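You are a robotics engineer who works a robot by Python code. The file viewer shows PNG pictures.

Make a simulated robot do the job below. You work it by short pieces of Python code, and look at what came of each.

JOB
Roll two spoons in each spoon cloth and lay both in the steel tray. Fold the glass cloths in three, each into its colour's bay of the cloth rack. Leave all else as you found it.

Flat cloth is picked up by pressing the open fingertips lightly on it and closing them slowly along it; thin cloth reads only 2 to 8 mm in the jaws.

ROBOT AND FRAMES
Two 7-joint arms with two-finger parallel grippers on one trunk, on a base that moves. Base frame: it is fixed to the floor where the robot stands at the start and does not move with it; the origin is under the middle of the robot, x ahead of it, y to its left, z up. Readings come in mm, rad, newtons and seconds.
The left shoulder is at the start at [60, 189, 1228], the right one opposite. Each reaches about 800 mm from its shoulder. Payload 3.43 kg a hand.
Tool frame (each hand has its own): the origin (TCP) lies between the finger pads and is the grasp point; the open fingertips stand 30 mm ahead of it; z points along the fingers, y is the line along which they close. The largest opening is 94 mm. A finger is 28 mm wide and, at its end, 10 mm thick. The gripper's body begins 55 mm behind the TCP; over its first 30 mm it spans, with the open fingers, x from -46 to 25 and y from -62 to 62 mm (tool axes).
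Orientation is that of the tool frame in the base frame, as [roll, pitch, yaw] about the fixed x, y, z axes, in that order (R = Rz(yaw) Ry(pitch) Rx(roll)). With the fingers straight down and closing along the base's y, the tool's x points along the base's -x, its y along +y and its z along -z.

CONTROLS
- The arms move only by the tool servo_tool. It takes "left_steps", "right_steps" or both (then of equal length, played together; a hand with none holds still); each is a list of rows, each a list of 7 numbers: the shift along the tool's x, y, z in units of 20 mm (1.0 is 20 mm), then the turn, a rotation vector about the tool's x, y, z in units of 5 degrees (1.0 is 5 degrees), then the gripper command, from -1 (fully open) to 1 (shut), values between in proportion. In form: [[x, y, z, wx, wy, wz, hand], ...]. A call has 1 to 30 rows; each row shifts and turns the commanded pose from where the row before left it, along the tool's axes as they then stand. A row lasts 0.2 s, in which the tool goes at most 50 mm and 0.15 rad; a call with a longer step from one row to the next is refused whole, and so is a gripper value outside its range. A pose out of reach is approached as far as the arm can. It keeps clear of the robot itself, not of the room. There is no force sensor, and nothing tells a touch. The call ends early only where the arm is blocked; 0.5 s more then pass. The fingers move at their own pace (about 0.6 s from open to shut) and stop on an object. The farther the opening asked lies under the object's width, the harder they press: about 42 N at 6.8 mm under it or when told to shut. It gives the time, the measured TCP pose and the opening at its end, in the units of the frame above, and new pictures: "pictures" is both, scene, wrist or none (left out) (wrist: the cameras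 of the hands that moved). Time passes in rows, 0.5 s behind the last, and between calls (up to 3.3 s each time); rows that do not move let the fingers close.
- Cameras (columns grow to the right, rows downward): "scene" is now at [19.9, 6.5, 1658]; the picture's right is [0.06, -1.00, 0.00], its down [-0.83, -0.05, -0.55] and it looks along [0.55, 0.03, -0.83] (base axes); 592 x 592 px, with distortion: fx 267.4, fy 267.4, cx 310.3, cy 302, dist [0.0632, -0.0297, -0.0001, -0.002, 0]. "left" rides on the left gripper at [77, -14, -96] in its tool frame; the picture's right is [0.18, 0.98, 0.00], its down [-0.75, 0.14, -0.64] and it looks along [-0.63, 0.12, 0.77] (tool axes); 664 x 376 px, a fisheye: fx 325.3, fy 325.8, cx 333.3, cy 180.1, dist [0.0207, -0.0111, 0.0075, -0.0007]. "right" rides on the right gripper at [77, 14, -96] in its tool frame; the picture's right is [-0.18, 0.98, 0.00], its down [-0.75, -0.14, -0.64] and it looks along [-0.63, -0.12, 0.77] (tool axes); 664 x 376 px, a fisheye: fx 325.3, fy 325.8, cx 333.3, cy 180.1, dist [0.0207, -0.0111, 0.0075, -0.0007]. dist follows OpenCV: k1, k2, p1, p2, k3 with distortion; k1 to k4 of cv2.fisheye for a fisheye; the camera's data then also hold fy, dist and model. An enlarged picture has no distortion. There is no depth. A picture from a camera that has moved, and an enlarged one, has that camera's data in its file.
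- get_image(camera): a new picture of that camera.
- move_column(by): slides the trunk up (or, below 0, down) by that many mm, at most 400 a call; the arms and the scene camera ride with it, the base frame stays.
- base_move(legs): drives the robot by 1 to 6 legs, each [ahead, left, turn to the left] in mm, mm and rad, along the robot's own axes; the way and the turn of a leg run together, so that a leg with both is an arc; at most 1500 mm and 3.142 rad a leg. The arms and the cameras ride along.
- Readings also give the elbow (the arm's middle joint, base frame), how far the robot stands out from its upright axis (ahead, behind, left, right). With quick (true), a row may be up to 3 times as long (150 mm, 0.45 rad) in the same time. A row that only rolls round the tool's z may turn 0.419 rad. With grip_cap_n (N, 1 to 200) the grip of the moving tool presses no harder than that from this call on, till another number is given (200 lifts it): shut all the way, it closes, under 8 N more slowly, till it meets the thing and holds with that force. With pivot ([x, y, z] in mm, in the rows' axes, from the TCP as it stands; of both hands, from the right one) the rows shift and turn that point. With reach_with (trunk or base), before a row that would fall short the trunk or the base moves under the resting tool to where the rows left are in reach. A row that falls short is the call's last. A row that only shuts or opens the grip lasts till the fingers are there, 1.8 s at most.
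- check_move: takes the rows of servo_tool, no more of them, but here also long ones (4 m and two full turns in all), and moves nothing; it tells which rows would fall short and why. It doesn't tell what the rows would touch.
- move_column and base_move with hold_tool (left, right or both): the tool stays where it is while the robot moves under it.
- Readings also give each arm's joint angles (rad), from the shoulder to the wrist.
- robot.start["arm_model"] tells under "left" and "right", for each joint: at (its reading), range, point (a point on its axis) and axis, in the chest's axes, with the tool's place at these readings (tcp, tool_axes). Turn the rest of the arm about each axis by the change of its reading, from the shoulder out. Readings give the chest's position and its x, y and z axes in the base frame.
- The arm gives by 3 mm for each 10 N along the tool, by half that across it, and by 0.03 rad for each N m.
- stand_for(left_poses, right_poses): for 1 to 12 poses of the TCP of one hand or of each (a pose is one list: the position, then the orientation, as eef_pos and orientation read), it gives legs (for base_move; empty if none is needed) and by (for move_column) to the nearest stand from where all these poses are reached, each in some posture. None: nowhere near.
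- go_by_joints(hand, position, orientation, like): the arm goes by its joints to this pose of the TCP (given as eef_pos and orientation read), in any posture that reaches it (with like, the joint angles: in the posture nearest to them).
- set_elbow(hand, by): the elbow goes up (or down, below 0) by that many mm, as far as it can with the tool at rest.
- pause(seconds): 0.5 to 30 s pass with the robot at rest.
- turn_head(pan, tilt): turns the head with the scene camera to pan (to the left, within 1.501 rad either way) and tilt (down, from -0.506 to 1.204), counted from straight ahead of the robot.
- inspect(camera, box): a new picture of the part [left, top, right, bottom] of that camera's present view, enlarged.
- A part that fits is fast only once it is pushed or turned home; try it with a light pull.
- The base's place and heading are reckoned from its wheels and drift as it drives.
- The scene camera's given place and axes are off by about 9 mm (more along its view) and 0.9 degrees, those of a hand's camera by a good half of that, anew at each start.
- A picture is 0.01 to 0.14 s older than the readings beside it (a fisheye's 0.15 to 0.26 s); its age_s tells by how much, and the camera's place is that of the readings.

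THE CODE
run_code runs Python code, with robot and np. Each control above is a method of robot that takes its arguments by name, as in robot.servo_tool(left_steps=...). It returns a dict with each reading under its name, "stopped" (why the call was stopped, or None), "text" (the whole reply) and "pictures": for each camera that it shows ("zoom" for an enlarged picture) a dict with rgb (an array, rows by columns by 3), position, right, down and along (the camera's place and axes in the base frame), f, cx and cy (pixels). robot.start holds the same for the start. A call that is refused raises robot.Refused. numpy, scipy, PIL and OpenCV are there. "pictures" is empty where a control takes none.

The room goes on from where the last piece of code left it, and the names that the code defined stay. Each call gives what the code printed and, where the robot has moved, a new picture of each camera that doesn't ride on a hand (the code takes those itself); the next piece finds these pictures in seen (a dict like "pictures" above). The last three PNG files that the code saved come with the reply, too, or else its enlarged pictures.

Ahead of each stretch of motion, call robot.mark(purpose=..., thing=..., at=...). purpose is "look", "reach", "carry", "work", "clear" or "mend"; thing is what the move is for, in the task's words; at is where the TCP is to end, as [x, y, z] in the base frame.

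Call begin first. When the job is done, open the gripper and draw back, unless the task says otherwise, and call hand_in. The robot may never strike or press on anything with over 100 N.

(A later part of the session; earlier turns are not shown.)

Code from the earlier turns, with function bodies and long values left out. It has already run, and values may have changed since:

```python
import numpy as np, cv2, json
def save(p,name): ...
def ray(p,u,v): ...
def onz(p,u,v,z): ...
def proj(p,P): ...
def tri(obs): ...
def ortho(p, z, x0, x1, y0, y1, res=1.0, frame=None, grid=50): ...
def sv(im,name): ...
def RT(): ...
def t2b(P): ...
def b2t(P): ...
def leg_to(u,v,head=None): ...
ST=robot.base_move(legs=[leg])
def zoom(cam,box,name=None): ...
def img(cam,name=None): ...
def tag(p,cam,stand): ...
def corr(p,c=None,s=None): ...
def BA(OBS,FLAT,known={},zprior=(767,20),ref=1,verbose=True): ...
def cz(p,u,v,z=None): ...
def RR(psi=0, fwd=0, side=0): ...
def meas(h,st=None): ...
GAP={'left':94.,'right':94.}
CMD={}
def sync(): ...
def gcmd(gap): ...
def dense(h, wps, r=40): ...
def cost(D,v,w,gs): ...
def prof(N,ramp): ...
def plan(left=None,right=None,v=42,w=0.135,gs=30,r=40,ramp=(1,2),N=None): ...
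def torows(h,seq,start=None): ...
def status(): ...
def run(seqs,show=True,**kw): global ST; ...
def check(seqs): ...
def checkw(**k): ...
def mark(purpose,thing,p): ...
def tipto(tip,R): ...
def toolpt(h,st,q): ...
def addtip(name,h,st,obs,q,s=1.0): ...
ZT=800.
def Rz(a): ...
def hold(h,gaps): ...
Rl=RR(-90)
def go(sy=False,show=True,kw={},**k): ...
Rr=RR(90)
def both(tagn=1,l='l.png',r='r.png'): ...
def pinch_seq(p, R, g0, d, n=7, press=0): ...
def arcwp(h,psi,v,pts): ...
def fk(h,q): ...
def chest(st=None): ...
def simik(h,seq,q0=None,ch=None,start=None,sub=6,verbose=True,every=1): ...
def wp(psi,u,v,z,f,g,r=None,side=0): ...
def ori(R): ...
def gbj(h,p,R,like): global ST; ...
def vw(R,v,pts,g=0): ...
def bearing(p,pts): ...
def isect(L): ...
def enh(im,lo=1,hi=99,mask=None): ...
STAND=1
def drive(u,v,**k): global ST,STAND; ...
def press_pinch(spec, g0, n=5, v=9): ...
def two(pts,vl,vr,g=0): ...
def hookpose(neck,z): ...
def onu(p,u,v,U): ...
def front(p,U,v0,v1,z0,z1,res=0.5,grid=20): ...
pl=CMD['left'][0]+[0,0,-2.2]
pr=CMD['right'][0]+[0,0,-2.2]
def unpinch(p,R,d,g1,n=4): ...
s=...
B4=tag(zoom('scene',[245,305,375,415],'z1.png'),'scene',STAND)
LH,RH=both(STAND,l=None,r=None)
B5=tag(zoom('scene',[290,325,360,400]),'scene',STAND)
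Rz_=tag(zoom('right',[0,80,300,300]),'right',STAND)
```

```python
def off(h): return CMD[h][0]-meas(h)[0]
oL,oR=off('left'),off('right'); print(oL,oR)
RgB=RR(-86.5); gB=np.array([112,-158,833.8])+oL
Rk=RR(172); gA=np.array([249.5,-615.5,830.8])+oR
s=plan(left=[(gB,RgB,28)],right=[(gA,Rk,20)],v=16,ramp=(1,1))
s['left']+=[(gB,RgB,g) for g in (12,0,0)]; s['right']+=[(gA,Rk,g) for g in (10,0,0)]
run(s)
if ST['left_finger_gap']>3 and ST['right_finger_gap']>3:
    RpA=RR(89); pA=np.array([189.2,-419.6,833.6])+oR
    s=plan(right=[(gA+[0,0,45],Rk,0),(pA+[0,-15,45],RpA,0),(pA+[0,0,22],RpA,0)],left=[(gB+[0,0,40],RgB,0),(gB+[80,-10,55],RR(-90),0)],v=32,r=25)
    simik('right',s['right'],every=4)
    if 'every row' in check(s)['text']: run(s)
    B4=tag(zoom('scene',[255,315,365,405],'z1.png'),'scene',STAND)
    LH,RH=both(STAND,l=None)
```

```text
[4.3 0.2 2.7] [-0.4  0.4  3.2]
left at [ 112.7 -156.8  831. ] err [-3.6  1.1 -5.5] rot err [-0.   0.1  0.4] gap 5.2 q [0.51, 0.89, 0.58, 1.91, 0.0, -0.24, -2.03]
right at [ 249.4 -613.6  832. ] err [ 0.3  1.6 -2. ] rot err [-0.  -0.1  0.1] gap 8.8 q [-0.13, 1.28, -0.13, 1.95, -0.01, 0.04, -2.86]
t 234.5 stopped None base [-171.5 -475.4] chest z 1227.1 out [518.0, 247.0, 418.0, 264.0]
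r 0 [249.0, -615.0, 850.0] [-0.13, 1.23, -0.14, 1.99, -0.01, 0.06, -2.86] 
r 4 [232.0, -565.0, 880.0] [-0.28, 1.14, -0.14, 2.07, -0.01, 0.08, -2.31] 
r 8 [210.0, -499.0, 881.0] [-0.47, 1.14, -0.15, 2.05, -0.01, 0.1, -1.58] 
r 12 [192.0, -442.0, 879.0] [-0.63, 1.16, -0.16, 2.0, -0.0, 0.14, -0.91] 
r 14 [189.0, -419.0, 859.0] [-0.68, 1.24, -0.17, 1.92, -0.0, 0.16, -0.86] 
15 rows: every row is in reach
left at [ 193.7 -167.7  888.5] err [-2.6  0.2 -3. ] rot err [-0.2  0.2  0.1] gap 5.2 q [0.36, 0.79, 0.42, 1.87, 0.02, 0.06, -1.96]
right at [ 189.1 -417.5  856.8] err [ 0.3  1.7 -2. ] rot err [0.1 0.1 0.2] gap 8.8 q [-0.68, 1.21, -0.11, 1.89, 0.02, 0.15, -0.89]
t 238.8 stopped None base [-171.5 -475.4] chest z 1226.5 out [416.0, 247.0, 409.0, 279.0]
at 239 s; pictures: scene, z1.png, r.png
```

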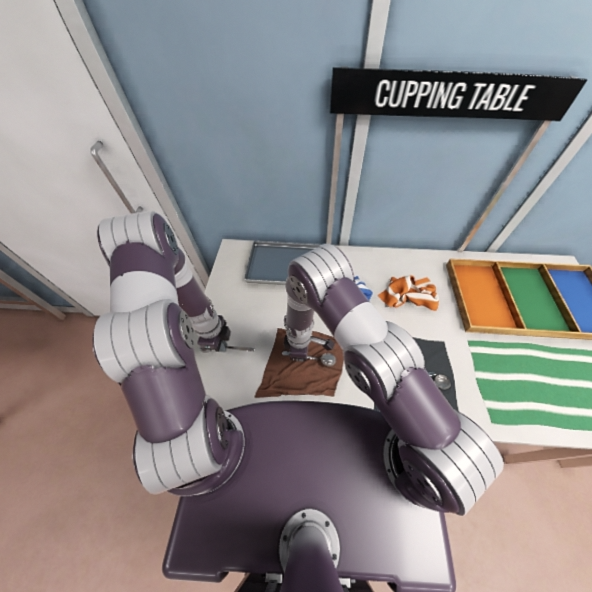

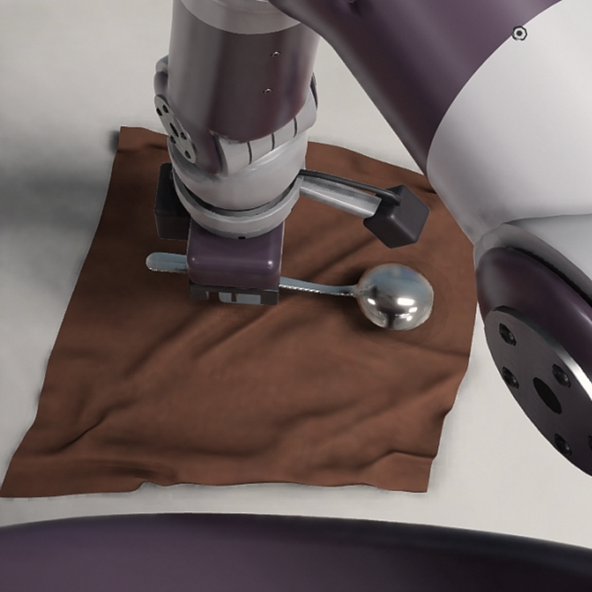

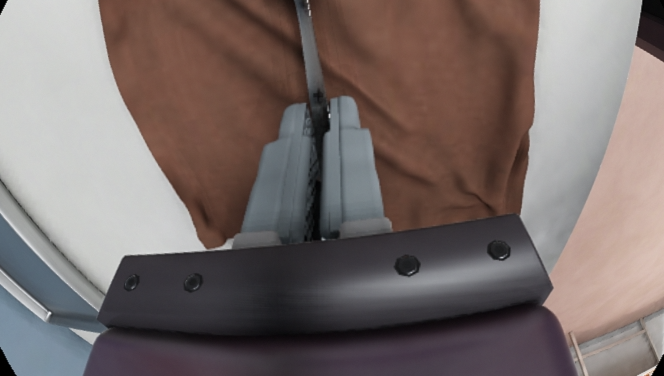

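```python
print('A bowl',cz(B4,395,297,ZT+8+25),'tip',cz(B4,146,261,ZT+18+25))
pA=np.array([189,-421,837.3])
s=plan(right=[(pA,RpA,0)],v=14,ramp=(0,1)); s['right']+=[(pA,RpA,0),(pA,RpA,17)]
run(s)
RpB=RR(-91); pB=np.array([217.5,-367.5-50,834.3])+[2.8,-0.3,3.5]
mark('mend','spoon',pB)
go(right=[(pA+[0,0,50],RpA,20),([262,-560,890],RR(82),22)],left=[([205,-240,892],RpB,0)],v=32,r=25,show=False)
go(left=[(pB+[0,15,55],RpB,0),(pB+[0,0,26],RpB,0)],v=32,r=25)
B4=tag(zoom('scene',[255,315,365,405],'z1.png'),'scene',STAND)
LH,RH=both(STAND)
```

```text
A bowl [ 185.4 -515.3  833. ] tip [ 193.7 -361.5  843. ]
left at [ 193.7 -167.9  888.3] err [-2.6 -0.  -3.2] rot err [-0.2  0.2  0.1] gap 5.2 q [0.36, 0.79, 0.42, 1.87, 0.03, 0.06, -1.96]
right at [ 188.8 -421.3  835.3] err [-0.2 -0.3 -2. ] rot err [-0.1  0.2 -0.3] gap 16.6 q [-0.67, 1.27, -0.09, 1.84, 0.02, 0.13, -0.89]
t 240.4 stopped None base [-171.5 -475.4] chest z 1226.5 out [416.0, 247.0, 409.0, 279.0]
left at [ 219.8 -419.3  861.3] err [-0.5 -1.5 -2.5] rot err [-0.1  0.2  0.4] gap 5.2 q [-0.39, 0.9, 0.42, 1.7, 0.02, 0.12, -1.22]
right at [ 263.5 -562.5  887.2] err [ 1.5 -2.5 -2.8] rot err [-0.2  0.3  0.2] gap 21.6 q [-0.26, 1.12, -0.1, 1.93, -0.01, 0.21, -1.16]
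t 245.5 stopped None base [-171.5 -475.5] chest z 1226.4 out [484.0, 247.0, 274.0, 269.0]
at 246 s; pictures: scene, z1.png, l.png, r.png
```

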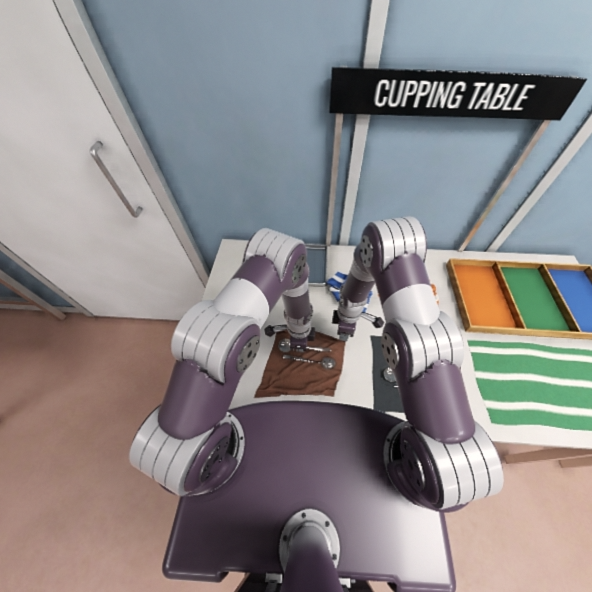

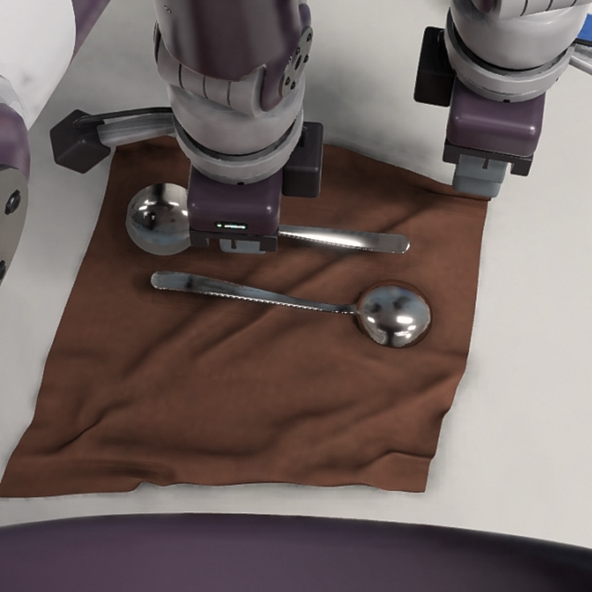

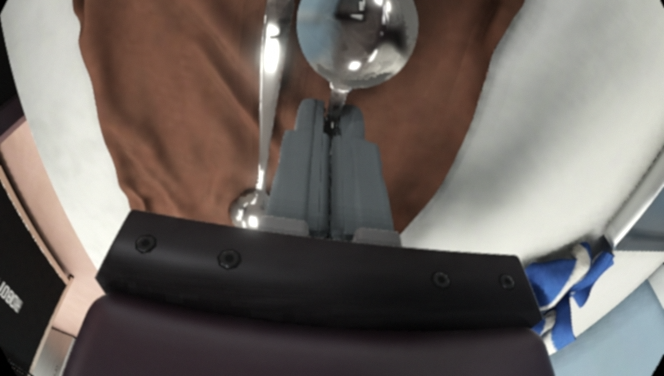

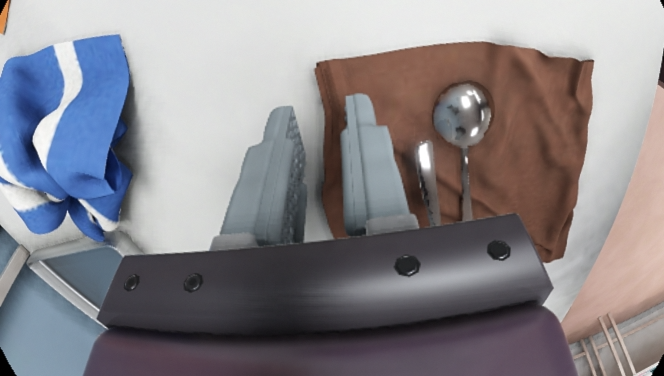

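```python
for n,a,b in [('B tip',(409,244),(424,141)),('A bowl',(393,316),(463,114)),('FR corner',(490,199),(316,63)),('NR',(426,491),(593,59))]:
    P,e=tri([(corr(B4),*a),(corr(RH),*b)]); print(n,b2t(P),e)
print('B bowl',cz(B4,163,219,ZT+12+28),'A tip',cz(B4,151,280,ZT+20),'A bowl',cz(B4,393,316,ZT+7))
Rz_=tag(zoom('right',[290,20,610,260],'rz.png'),'right',STAND)
```

```text
B tip [ 218.8 -524.2  836.7] [0.4, 0.4]
A bowl [ 184.5 -516.5  805.5] [1.1, 1.1]
FR corner [ 264.6 -577.8  813.6] [0.0, 0.0]
NR [  78.8 -537.8  806. ] [2.1, 2.1]
B bowl [ 223.6 -369.6  840. ] A tip [ 190.8 -364.6  820. ] A bowl [ 183.1 -517.1  807. ]
at 246 s; pictures: rz.png
```

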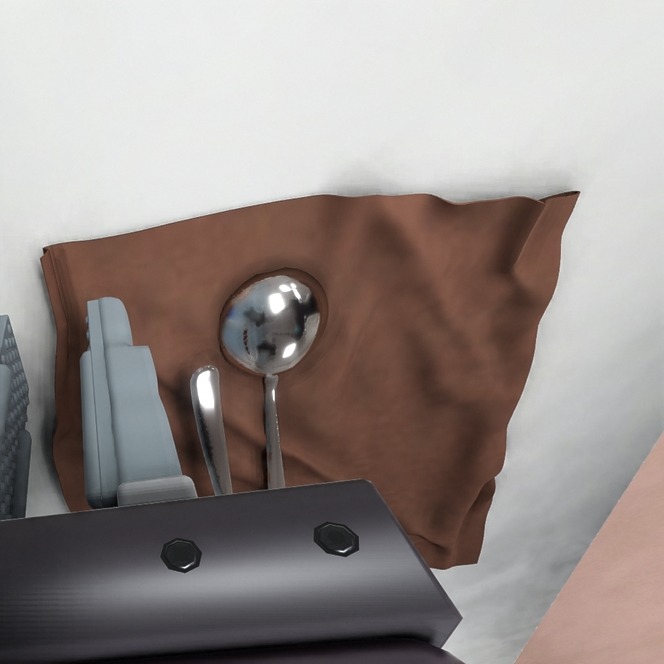

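```python
pB=pB+[-5,1,0]
s=plan(left=[(pB,RpB,0)],v=14,ramp=(0,1)); s['left']+=[(pB,RpB,0),(pB,RpB,13)]
run(s,show=False)
RL1=RR(-93);RR1=RR(79)
mark('reach','brown spoon cloth',[286,-372,830])
go(left=[(pB+[0,0,45],RpB,15),([287,-372,878],RL1,20),([288,-372,858],RL1,20)],right=[([272,-540,880],RR1,24),([272,-538,860],RR1,24)],v=28,r=20)
LH,RH=both(STAND)
sv(np.hstack([ortho(corr(LH),ZT+1,170,330,-460,-300,res=0.3,frame=t2b,grid=20),ortho(corr(RH),ZT+1,170,330,-600,-440,res=0.3,frame=t2b,grid=20)]),'o.png')
```

```text
left at [ 285.6 -371.5  855.5] err [-2.4  0.5 -2.5] rot err [0.  0.  0.4] gap 19.0 q [-0.22, 1.0, 0.35, 1.52, -0.0, 0.27, -1.4]
right at [ 270.8 -538.6  858.9] err [-1.2 -0.6 -1.1] rot err [0.1 0.  0.2] gap 23.3 q [-0.31, 1.21, -0.1, 1.82, -0.0, 0.21, -1.07]
t 249.3 stopped None base [-171.5 -475.4] chest z 1226.4 out [504.0, 247.0, 267.0, 271.0]
at 249 s; pictures: scene, l.png, r.png, o.png
```

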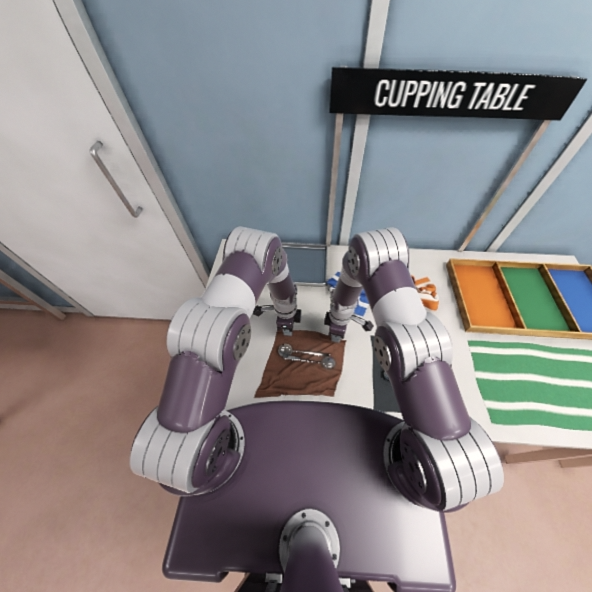

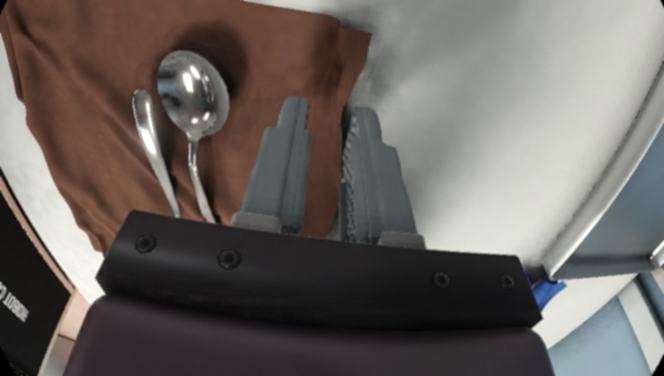

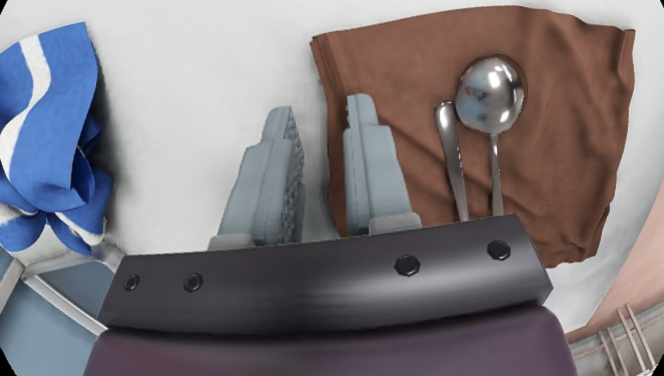

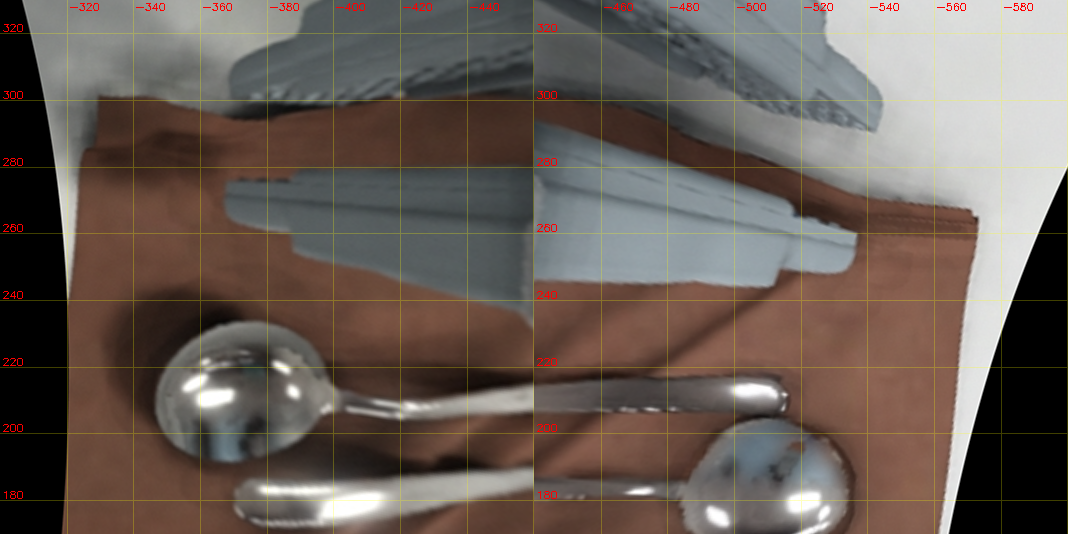

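```python
oL,oR=np.array([2.0,-0.5,2.5]),np.array([1.0,0.6,1.6])
pl=np.array([288,-372,830.3])+oL; pr=np.array([270,-538,830.3])+oR
dl=-RL1[:,1]*np.sign(RL1[0,1]); dr=-RR1[:,1]*np.sign(RR1[0,1])
ok=press_pinch({'left':(pl,RL1,dl*0.5),'right':(pr,RR1,dr*0.45)},26)
Lz=zoom('left',[250,0,420,170],'lz.png'); Rz_=zoom('right',[240,0,410,170],'rz.png')
```

```text
left at [ 284.5 -371.   831.4] err [-0.1  1.2 -1.4] rot err [-0.1  0.1  0.4] gap 1.6 q [-0.22, 1.07, 0.35, 1.47, 0.01, 0.24, -1.41]
right at [ 268.5 -536.3  830.8] err [ 2.3  0.2 -1.1] rot err [-0.1  0.2  0.3] gap 1.6 q [-0.32, 1.28, -0.08, 1.76, 0.01, 0.18, -1.07]
t 251.9 stopped None base [-171.5 -475.4] chest z 1226.4 out [502.0, 247.0, 267.0, 271.0]
at 252 s; pictures: scene, lz.png, rz.png
```

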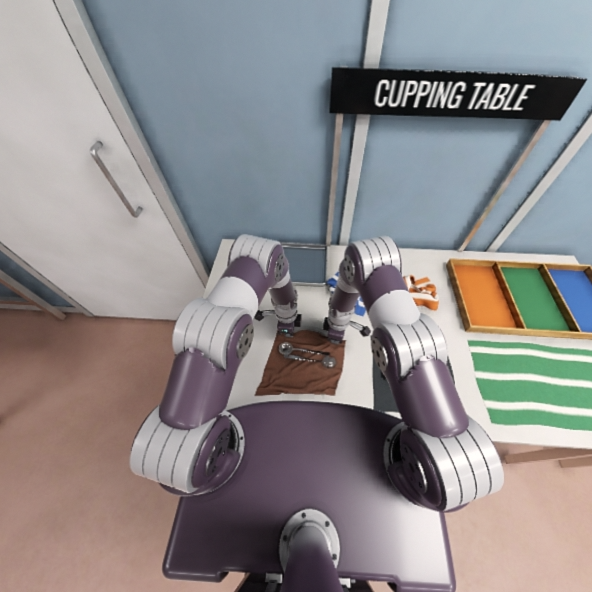

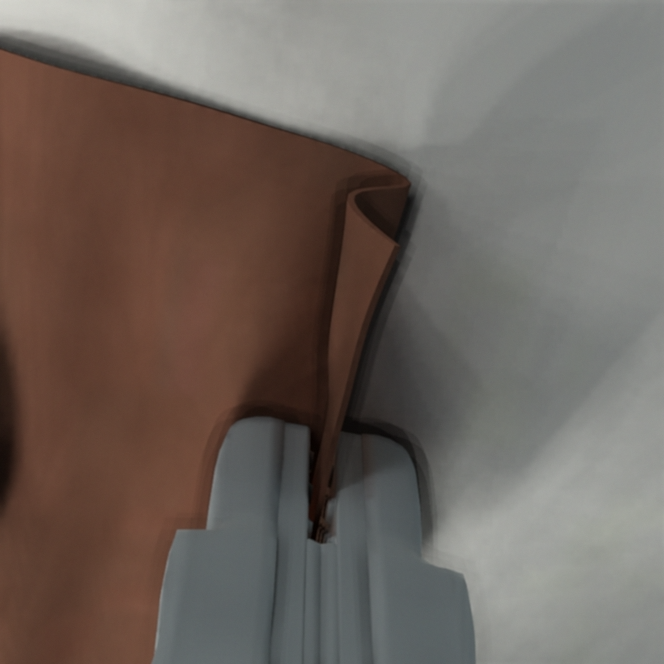

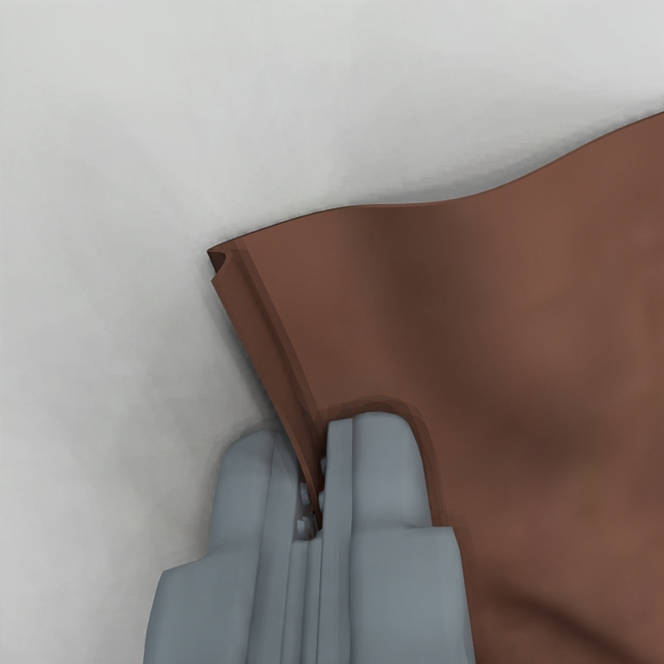

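```python
mark('work','brown spoon cloth',[205,-366,856])
def vw2(R,pts,o): return [(np.array([u,v,z+30])+o,R,g) for u,v,z,g in pts]
s=plan(left=vw2(RL1,[(274,-371,824,0),(248,-369,838,0),(222,-367,836,0),(200,-366,828,0)],oL),right=vw2(RR1,[(258,-536,824,0),(230,-532,838,0),(198,-528,833,0),(176,-525,824,0)],oR),v=16,r=14)
run(s)
B4=tag(zoom('scene',[255,315,365,405],'z1.png'),'scene',STAND)
LH,RH=both(STAND)
```

```text
left at [ 200.1 -364.8  858. ] err [-1.9  1.7 -2.5] rot err [-0.1  0.1  0.4] gap 1.6 q [-0.26, 0.84, 0.51, 1.78, 0.05, 0.02, -1.41]
right at [ 178.6 -524.7  853.9] err [ 1.6 -0.3 -1.7] rot err [0.  0.3 0.2] gap 1.6 q [-0.44, 1.1, 0.05, 2.06, -0.02, -0.07, -0.91]
t 254.2 stopped None base [-171.5 -475.4] chest z 1226.4 out [427.0, 247.0, 269.0, 276.0]
at 255 s; pictures: scene, z1.png, l.png, r.png
```

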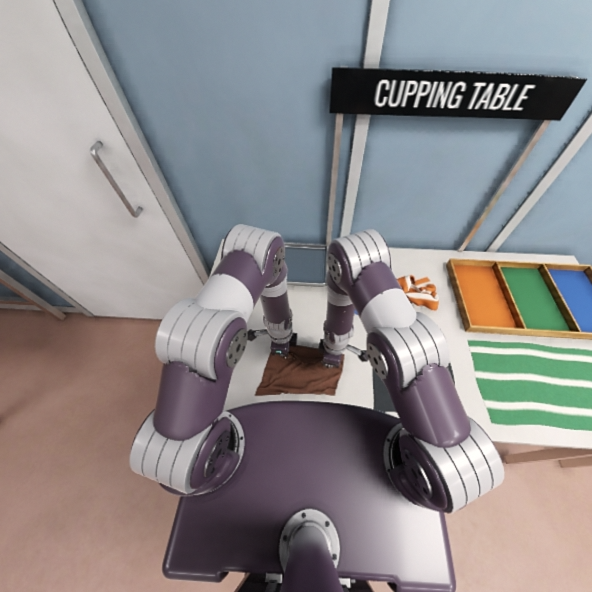

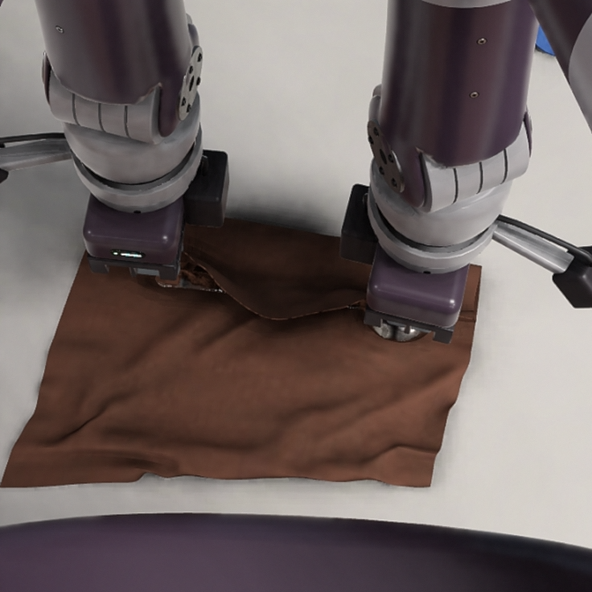

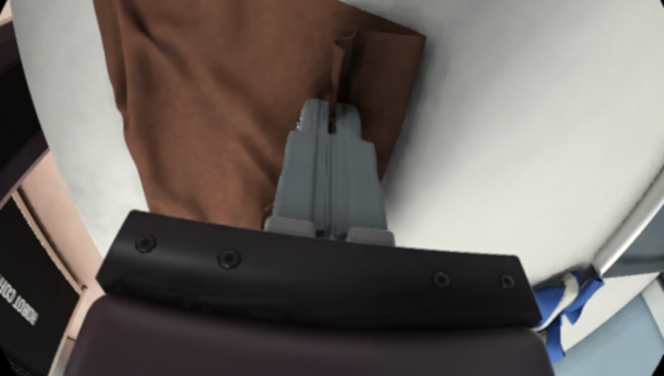

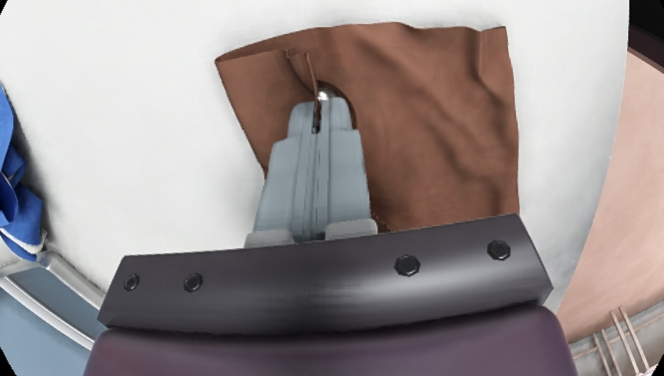

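```python
s=plan(left=vw2(RL1,[(194,-365,827,0),(181,-364,826,26),(152,-361,825,26),(130,-358,850,26)],oL),right=vw2(RR1,[(166,-524,821,0),(153,-522,819,26),(126,-519,816,26),(112,-512,850,26)],oR),v=13,gs=12,r=8)
run(s,show=False)
RL2=RR(-88);RR2=RR(90)
mark('reach','brown spoon cloth',[82,-345,830])
go(left=vw2(RL2,[(88,-347,845,24),(84,-345,825,24)],oL),right=vw2(RR2,[(96,-499,845,24),(95,-498,825,24)],oR),v=25,r=15)
B4=tag(zoom('scene',[255,315,365,405],'z1.png'),'scene',STAND)
LH,RH=both(STAND,l=None,r=None)
sv(np.hstack([ortho(corr(LH),ZT+1,40,270,-440,-270,res=0.3,frame=t2b,grid=20),ortho(corr(RH),ZT+1,40,270,-590,-420,res=0.3,frame=t2b,grid=20)]),'o.png')
```

```text
left at [  85.1 -342.5  854. ] err [-0.9  3.  -3.5] rot err [-0.1  0.   0.5] gap 24.2 q [-0.3, 0.42, 1.18, 1.75, -0.01, -0.2, -1.23]
right at [  96.4 -496.3  857.2] err [0.4 1.1 0.6] rot err [-0.2  0.3  0. ] gap 24.7 q [-0.67, 1.1, 0.04, 2.27, 0.0, -0.26, -0.89]
t 262.2 stopped None base [-171.5 -475.4] chest z 1226.6 out [368.0, 248.0, 271.0, 280.0]
at 262 s; pictures: scene, z1.png, o.png
```

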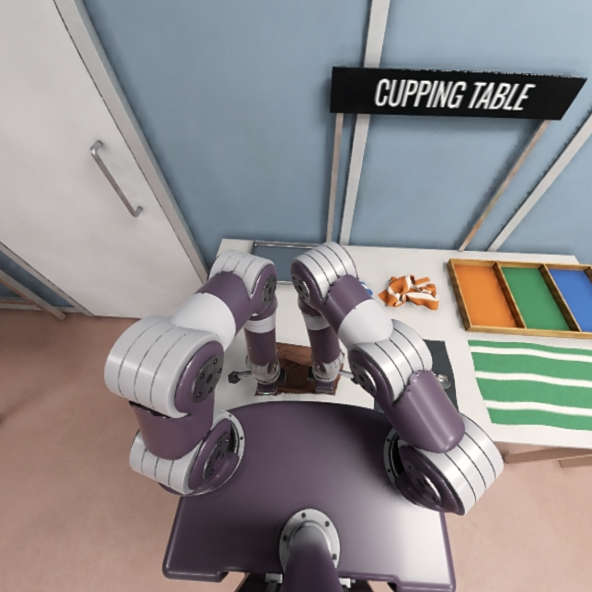

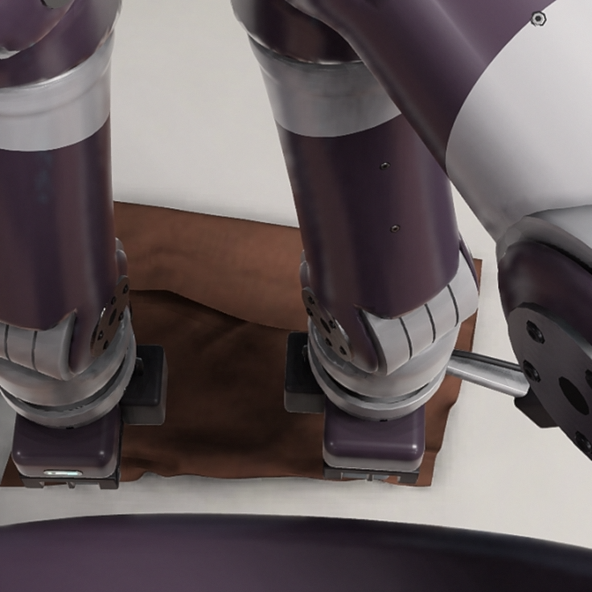

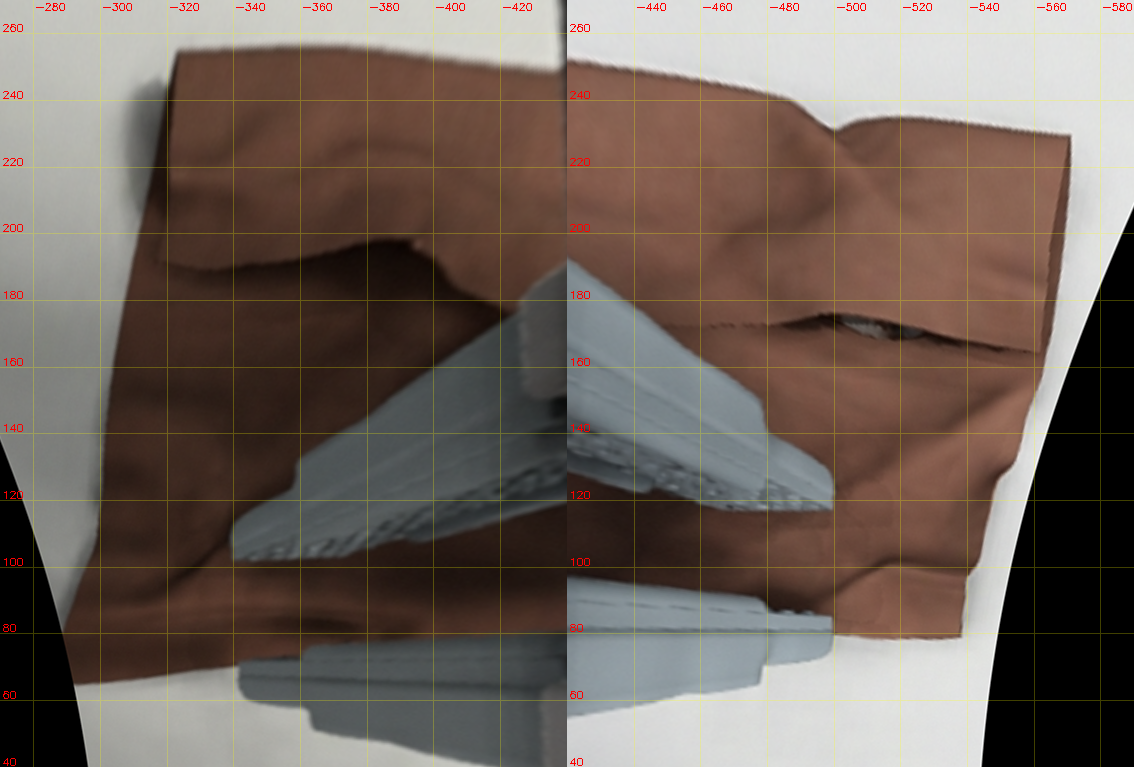

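```python
oL,oR=np.array([1.0,-2.5,3.2]),np.array([-0.4,-1.0,0.3])
pl=np.array([85.5,-344,829.2])+oL; pr=np.array([92,-498,829.2])+oR
ok=press_pinch({'left':(pl,RL2,[1,0,0]),'right':(pr,RR2,[1,0,0])},22)
Lz=zoom('left',[250,0,420,170],'lz.png'); Rz_=zoom('right',[240,0,410,170],'rz.png')
```

```text
STOPPED time_s: 263.4
left_eef_pos: [454.7, 17.7, 838.2]
left_orientation: [-3.133, 0.003, 1.964]
left_finger_gap: 22.5
left_joint angles: [-0.302, 0.48, 1.189, 1.689, -0.016, -0.211, -1.21]
left_elbow: [480.6, 17.0, 1315.8]
right_eef_pos: [516.9, -123.5, 839.2]
right_orientation: [-3.139, -0.003, -1.23]
right_finger_gap: 22.7
right_joint angles: [-0.679, 1.155, 0.054, 2.232, 0.014, -0.302, -0.895]
right_elbow: [539.9, -86.9, 1314.2]
left joints allow a turn about the tool's z of: [4.538, -4.189]
right joints allow a turn about the tool's z of: [3.84, -2.094]
trunk travel left (down, up): [-798.0, 192.0]
robot x, y, heading: [258.5, -191.6, 0.35]
stands out: [372.0, 248.0, 272.0, 280.0]
chest position: [260.5, -188.6, 1226.6]
chest axes: [[0.9395, 0.3426, -0.0012], [-0.3426, 0.9395, -0.0005], [0.001, 0.0009, 1.0]]
head pan, tilt: [0.063, 0.981]
stopped in row 4 (right hand): the arm was blocked; the commanded pose is now the measured one
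at 263 s; pictures: scene, lz.png, rz.png
```

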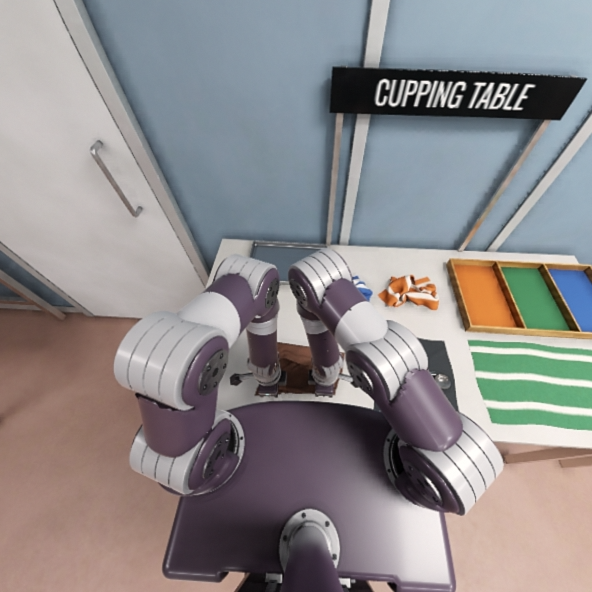

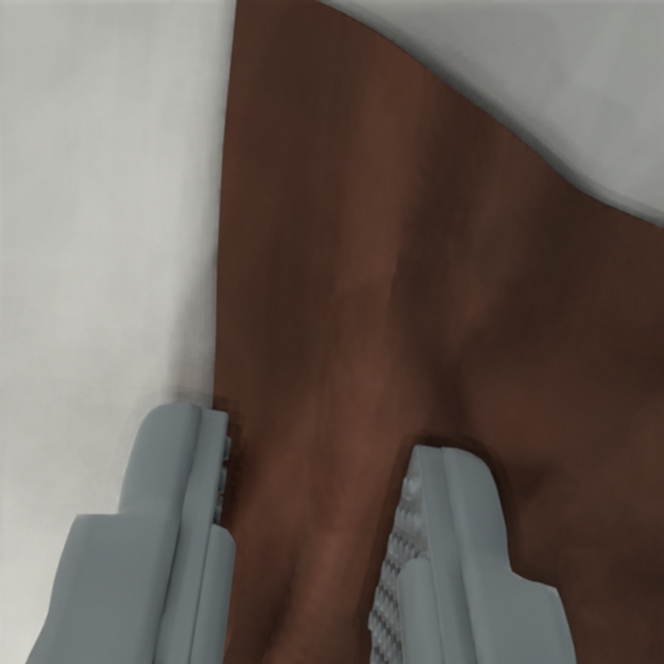

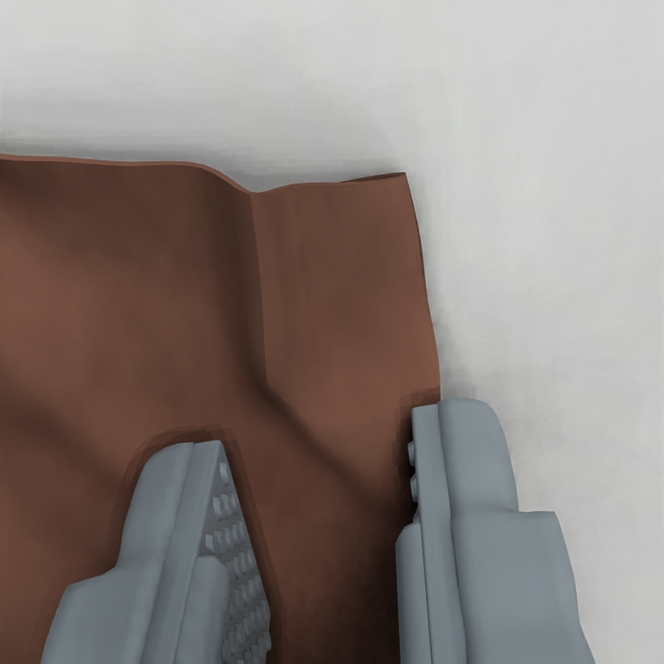

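```python
ps=tag(img('scene','s.png'),'scene',STAND)
pl,pr=both(STAND)
```

```text
at 263 s; pictures: s.png, l.png, r.png
```

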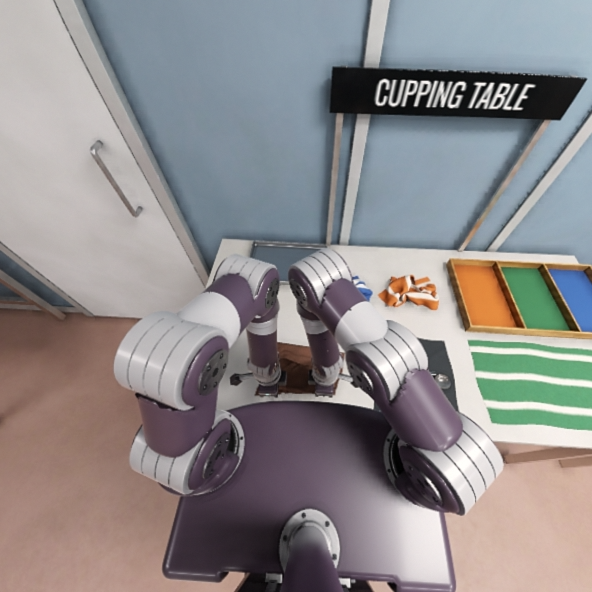

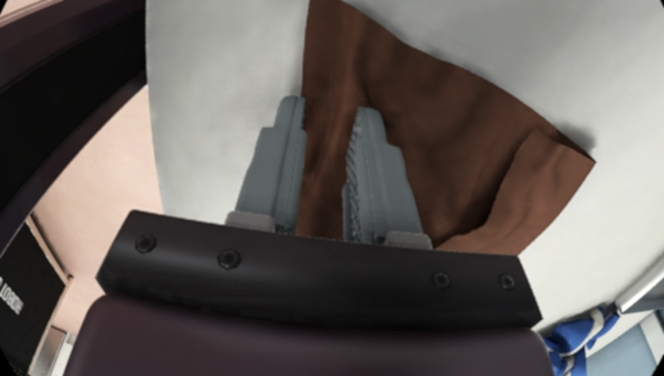

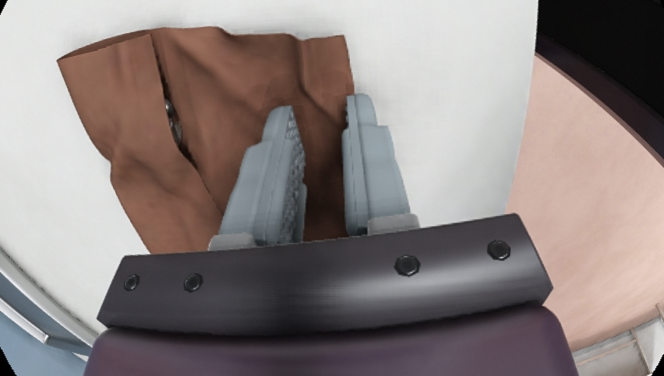

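```python
GAP['left']=22;GAP['right']=22
a=ortho(corr(pl),803,30,290,-420,-280,res=0.4,frame=t2b,grid=20)
b=ortho(corr(pr),803,30,290,-600,-460,res=0.4,frame=t2b,grid=20)
sv(np.hstack([a,b]),'o.png')
status()
```

```text
left at [  83.6 -344.   838.2] err [0. 0. 0.] rot err [0. 0. 0.] gap 22.5 q [-0.3, 0.48, 1.19, 1.69, -0.02, -0.21, -1.21]
right at [  94.8 -497.9  839.2] err [0. 0. 0.] rot err [0. 0. 0.] gap 22.7 q [-0.68, 1.16, 0.05, 2.23, 0.01, -0.3, -0.9]
t 263.4 stopped stopped in row 4 (right hand): the arm was blocked; the commanded pose is now the measured one base [-171.5 -475.4] chest z 1226.6 out [372.0, 248.0, 272.0, 280.0]
at 263 s; pictures: o.png
```

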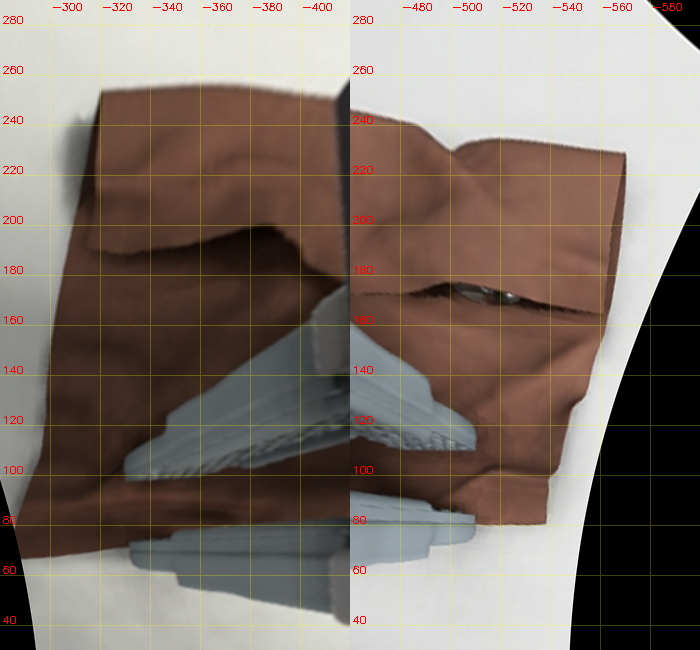

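```python
RL2=RR(-88);RR2=RR(90)
pL=np.array([82.5,-329,829.2]);pR=np.array([91,-515,829.2])
mark('reach','brown spoon cloth',pR)
s=plan(left=[(pL+[0,-6,12],RL2,22),(pL+[0,0,8],RL2,22),(pL,RL2,22)],right=[(pR+[0,7,12],RR2,22),(pR+[0,0,8],RR2,22),(pR,RR2,22)],v=8,r=6,ramp=(0,1))
ok=run(s)
print(ST['left_elbow'],ST['right_elbow'])
pl,pr=both(STAND)
```

```text
left at [  83.6 -328.5  831.3] err [1.1 0.5 2.1] rot err [ 0.2  0.1 -0. ] gap 22.5 q [-0.24, 0.51, 1.2, 1.67, 0.02, -0.24, -1.32]
right at [  91.  -515.8  831.3] err [-0.  -0.8  2.1] rot err [-0.2 -0.3 -0. ] gap 22.8 q [-0.64, 1.18, 0.09, 2.24, 0.02, -0.36, -0.94]
t 264.6 stopped None base [-171.5 -475.4] chest z 1225.4 out [382.0, 248.0, 269.0, 280.0]
[479.7, 32.6, 1308.2] [552.9, -91.4, 1301.5]
at 265 s; pictures: scene, l.png, r.png
```

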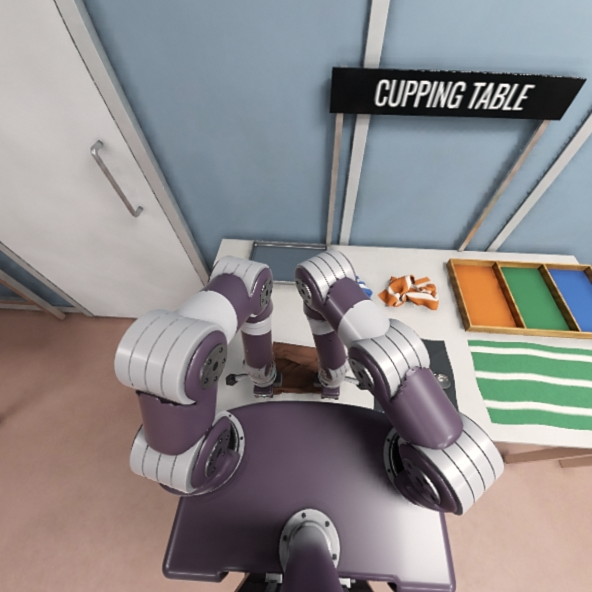

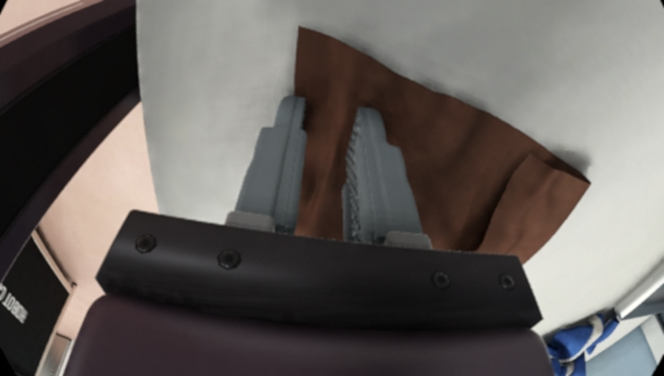

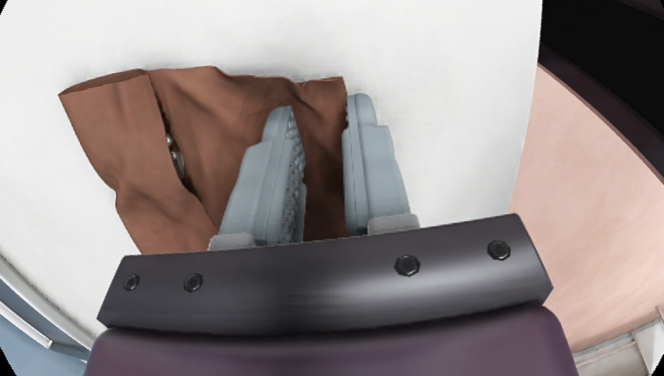

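```python
mark('work','brown spoon cloth',[100,-515,850])
pL=CMD['left'][0]+[0,0,-0.7];pR=CMD['right'][0]+[0,0,-0.7]
s={'left':pinch_seq(pL,RL2,22,[1,0,0],n=5),'right':pinch_seq(pR,RR2,22,[1,0,0],n=5)}
ok=run(s)
pl,pr=both(STAND)
```

```text
left at [  93.3 -328.1  831.5] err [1.8 0.9 3. ] rot err [-0.   0.  -0.3] gap 1.7 q [-0.22, 0.52, 1.19, 1.65, 0.0, -0.21, -1.32]
right at [  98.1 -516.2  830.6] err [-1.9 -1.2  2.1] rot err [ 0.3 -0.2 -0. ] gap 2.1 q [-0.61, 1.18, 0.08, 2.22, -0.01, -0.34, -0.95]
t 266.4 stopped None base [-171.5 -475.5] chest z 1225.6 out [386.0, 248.0, 268.0, 280.0]
at 266 s; pictures: scene, l.png, r.png
```

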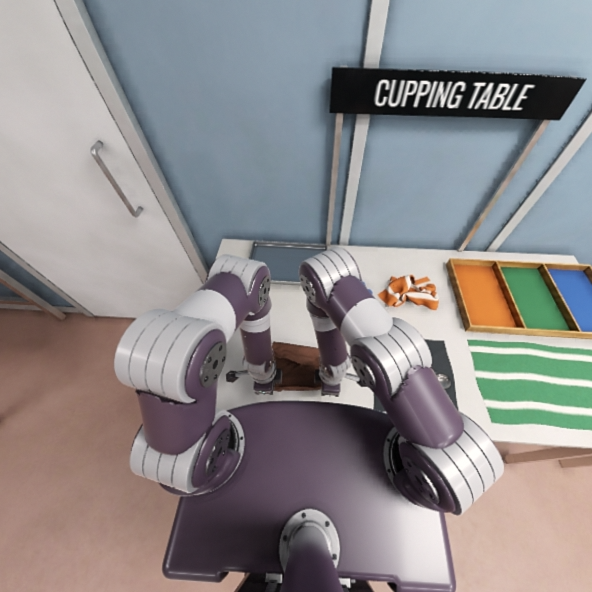

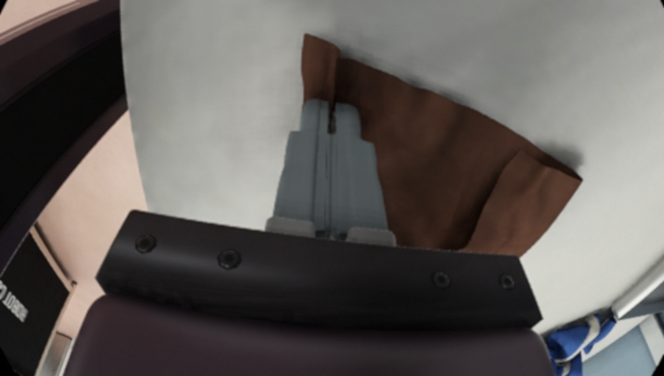

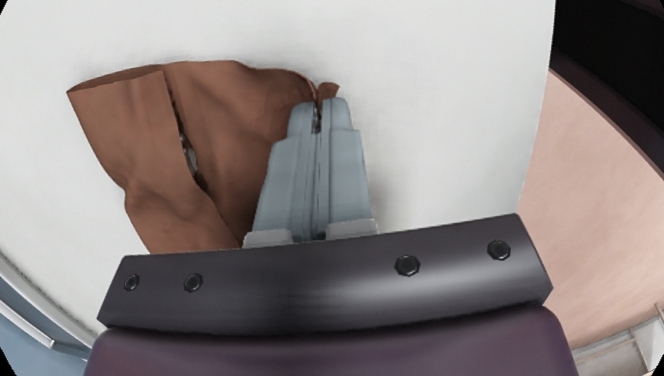

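```python
Lp=[(115,-331,840,0),(160,-338,868,0),(205,-345,866,0),(240,-350,838,0),(257,-353,810,0)]
Rp=[(112,-518,828,0),(143,-523,848,0),(172,-527,848,0),(198,-531,832,0),(209,-532,820,0)]
s=plan(left=vw2(RR(-92),Lp,np.zeros(3)),right=vw2(RR(86),Rp,np.zeros(3)),v=22,r=25)
for h in s: simik(h,s[h],every=2)
check(s)
```

```text
l 0 [97.0, -329.0, 838.0] [-0.21, 0.5, 1.17, 1.66, -0.01, -0.19, -1.34] 
l 2 [121.0, -332.0, 872.0] [-0.2, 0.4, 1.1, 1.72, -0.01, -0.07, -1.4] 
l 4 [156.0, -337.0, 893.0] [-0.2, 0.52, 0.81, 1.82, -0.12, -0.01, -1.29] 
l 6 [197.0, -344.0, 895.0] [-0.19, 0.91, 0.15, 2.08, -0.21, -0.0, -1.21] 
l 8 [232.0, -349.0, 873.0] [-0.19, 1.2, -0.23, 2.11, 0.01, 0.06, -1.44] 
l 10 [253.0, -352.0, 846.0] [-0.19, 1.3, -0.24, 1.98, 0.01, 0.11, -1.43] 
l 11 [257.0, -353.0, 840.0] [-0.19, 1.32, -0.25, 1.95, 0.01, 0.11, -1.43] 
r 0 [103.0, -516.0, 835.0] [-0.6, 1.17, 0.07, 2.22, -0.0, -0.31, -0.95] 
r 2 [116.0, -519.0, 858.0] [-0.56, 1.1, 0.04, 2.25, -0.0, -0.24, -0.93] 
r 4 [138.0, -522.0, 874.0] [-0.51, 1.06, 0.01, 2.24, -0.0, -0.16, -0.98] 
r 6 [164.0, -526.0, 878.0] [-0.46, 1.06, -0.02, 2.19, 0.0, -0.08, -1.03] 
r 8 [189.0, -530.0, 868.0] [-0.41, 1.11, -0.05, 2.1, 0.0, -0.02, -1.08] 
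r 10 [206.0, -532.0, 853.0] [-0.39, 1.17, -0.07, 2.03, -0.01, 0.01, -1.09] 
r 11 [209.0, -532.0, 850.0] [-0.38, 1.19, -0.07, 2.01, -0.01, 0.02, -1.1] 
12 rows: every row is in reach
at 266 s; pictures: scene
```

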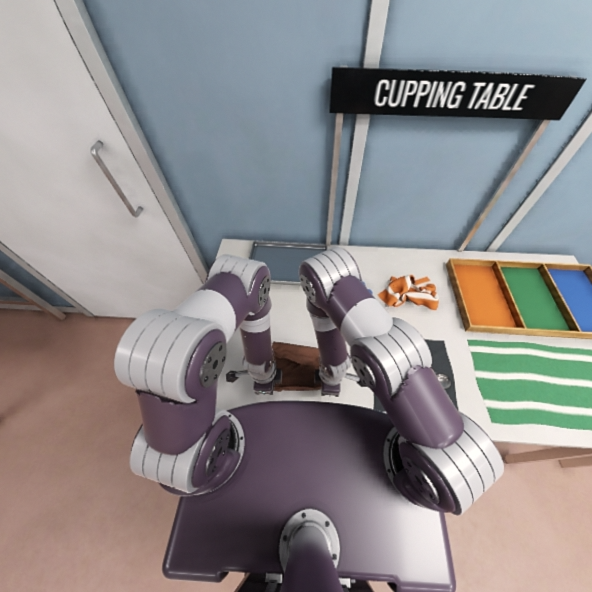

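```python
def arc(pts,psi0,psi1,f0,f1,g=0,r=25):
    n=len(pts); return [wp(psi0+(psi1-psi0)*(i+1)/n,p[0],p[1],p[2],f0+(f1-f0)*(i+1)/n,g,r) for i,p in enumerate(pts)]
s=plan(left=arc(Lp,-88,-93,0,-22),right=arc(Rp,90,85,0,-18),v=22,r=25)
for h in s: simik(h,s[h],every=2)
r=check(s)
```

```text
l 0 [97.0, -329.0, 838.0] [-0.21, 0.51, 1.16, 1.65, -0.03, -0.16, -1.31] 
l 2 [124.0, -332.0, 872.0] [-0.19, 0.65, 0.73, 1.89, -0.35, -0.05, -1.03] 
l 4 [162.0, -338.0, 893.0] [-0.17, 1.04, -0.12, 2.22, -2.8, -0.09, 1.39] 26.1 mm 4.0 deg
l 6 [204.0, -344.0, 894.0] [-0.17, 1.04, -0.12, 2.22, -2.8, -0.22, 1.38] 46.2 mm 2.3 deg
l 8 [241.0, -349.0, 872.0] [-0.12, 1.18, -0.32, 2.22, -2.8, -0.35, 1.32] 77.6 mm 4.9 deg
l 10 [264.0, -352.0, 844.0] [-0.11, 1.18, -0.32, 2.22, -2.8, -0.43, 1.3] 126.5 mm 6.0 deg
l 11 [268.0, -353.0, 838.0] [-0.11, 1.18, -0.32, 2.22, -2.8, -0.45, 1.3] 136.2 mm 6.2 deg
r 0 [103.0, -516.0, 835.0] [-0.59, 1.17, 0.06, 2.21, -0.03, -0.29, -0.94] 
r 2 [119.0, -519.0, 859.0] [-0.53, 1.11, 0.0, 2.22, -0.25, -0.14, -0.76] 
r 4 [142.0, -522.0, 874.0] [-0.47, 1.18, -0.22, 2.26, -2.02, -0.06, 0.95] 
r 6 [170.0, -526.0, 877.0] [-0.4, 1.2, -0.24, 2.15, -2.81, -0.21, 1.7] 
r 8 [196.0, -530.0, 866.0] [-0.35, 1.1, -0.13, 1.98, -2.84, -0.32, 1.7] 38.2 mm 6.0 deg
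r 10 [215.0, -532.0, 852.0] [-0.32, 1.1, -0.13, 1.98, -2.84, -0.42, 1.69] 50.9 mm 4.5 deg
r 11 [218.0, -532.0, 849.0] [-0.32, 1.1, -0.13, 1.98, -2.84, -0.44, 1.69] 57.6 mm 4.3 deg
12 rows: every row is in reach
at 266 s; pictures: scene
```

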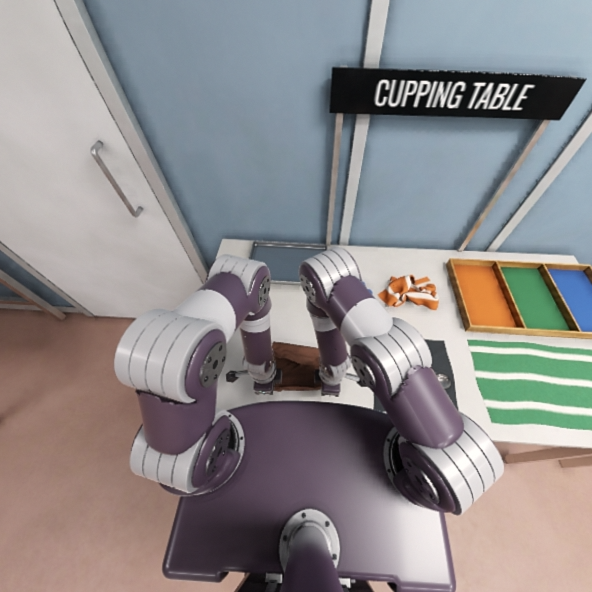

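```python
mark('work','brown spoon cloth',[209,-532,850])
s=plan(left=arc(Lp,-88,-93,0,0),right=arc(Rp,90,85,0,0),v=22,r=25)
ok=run(s)
pl,pr=both(STAND)
```

```text
left at [ 258.9 -354.5  841.9] err [ 1.9 -1.5  1.9] rot err [ 0.2 -0.1 -0.1] gap 1.7 q [-0.2, 1.15, 0.08, 1.8, -0.02, 0.11, -1.42]
right at [ 210.1 -531.9  848.5] err [ 1.1  0.1 -1.5] rot err [ 0.2 -0.1  0.1] gap 2.1 q [-0.38, 1.16, -0.01, 2.0, -0.07, -0.01, -1.02]
t 269.5 stopped None base [-171.5 -475.4] chest z 1227.7 out [477.0, 247.0, 266.0, 274.0]
at 270 s; pictures: scene, l.png, r.png
```

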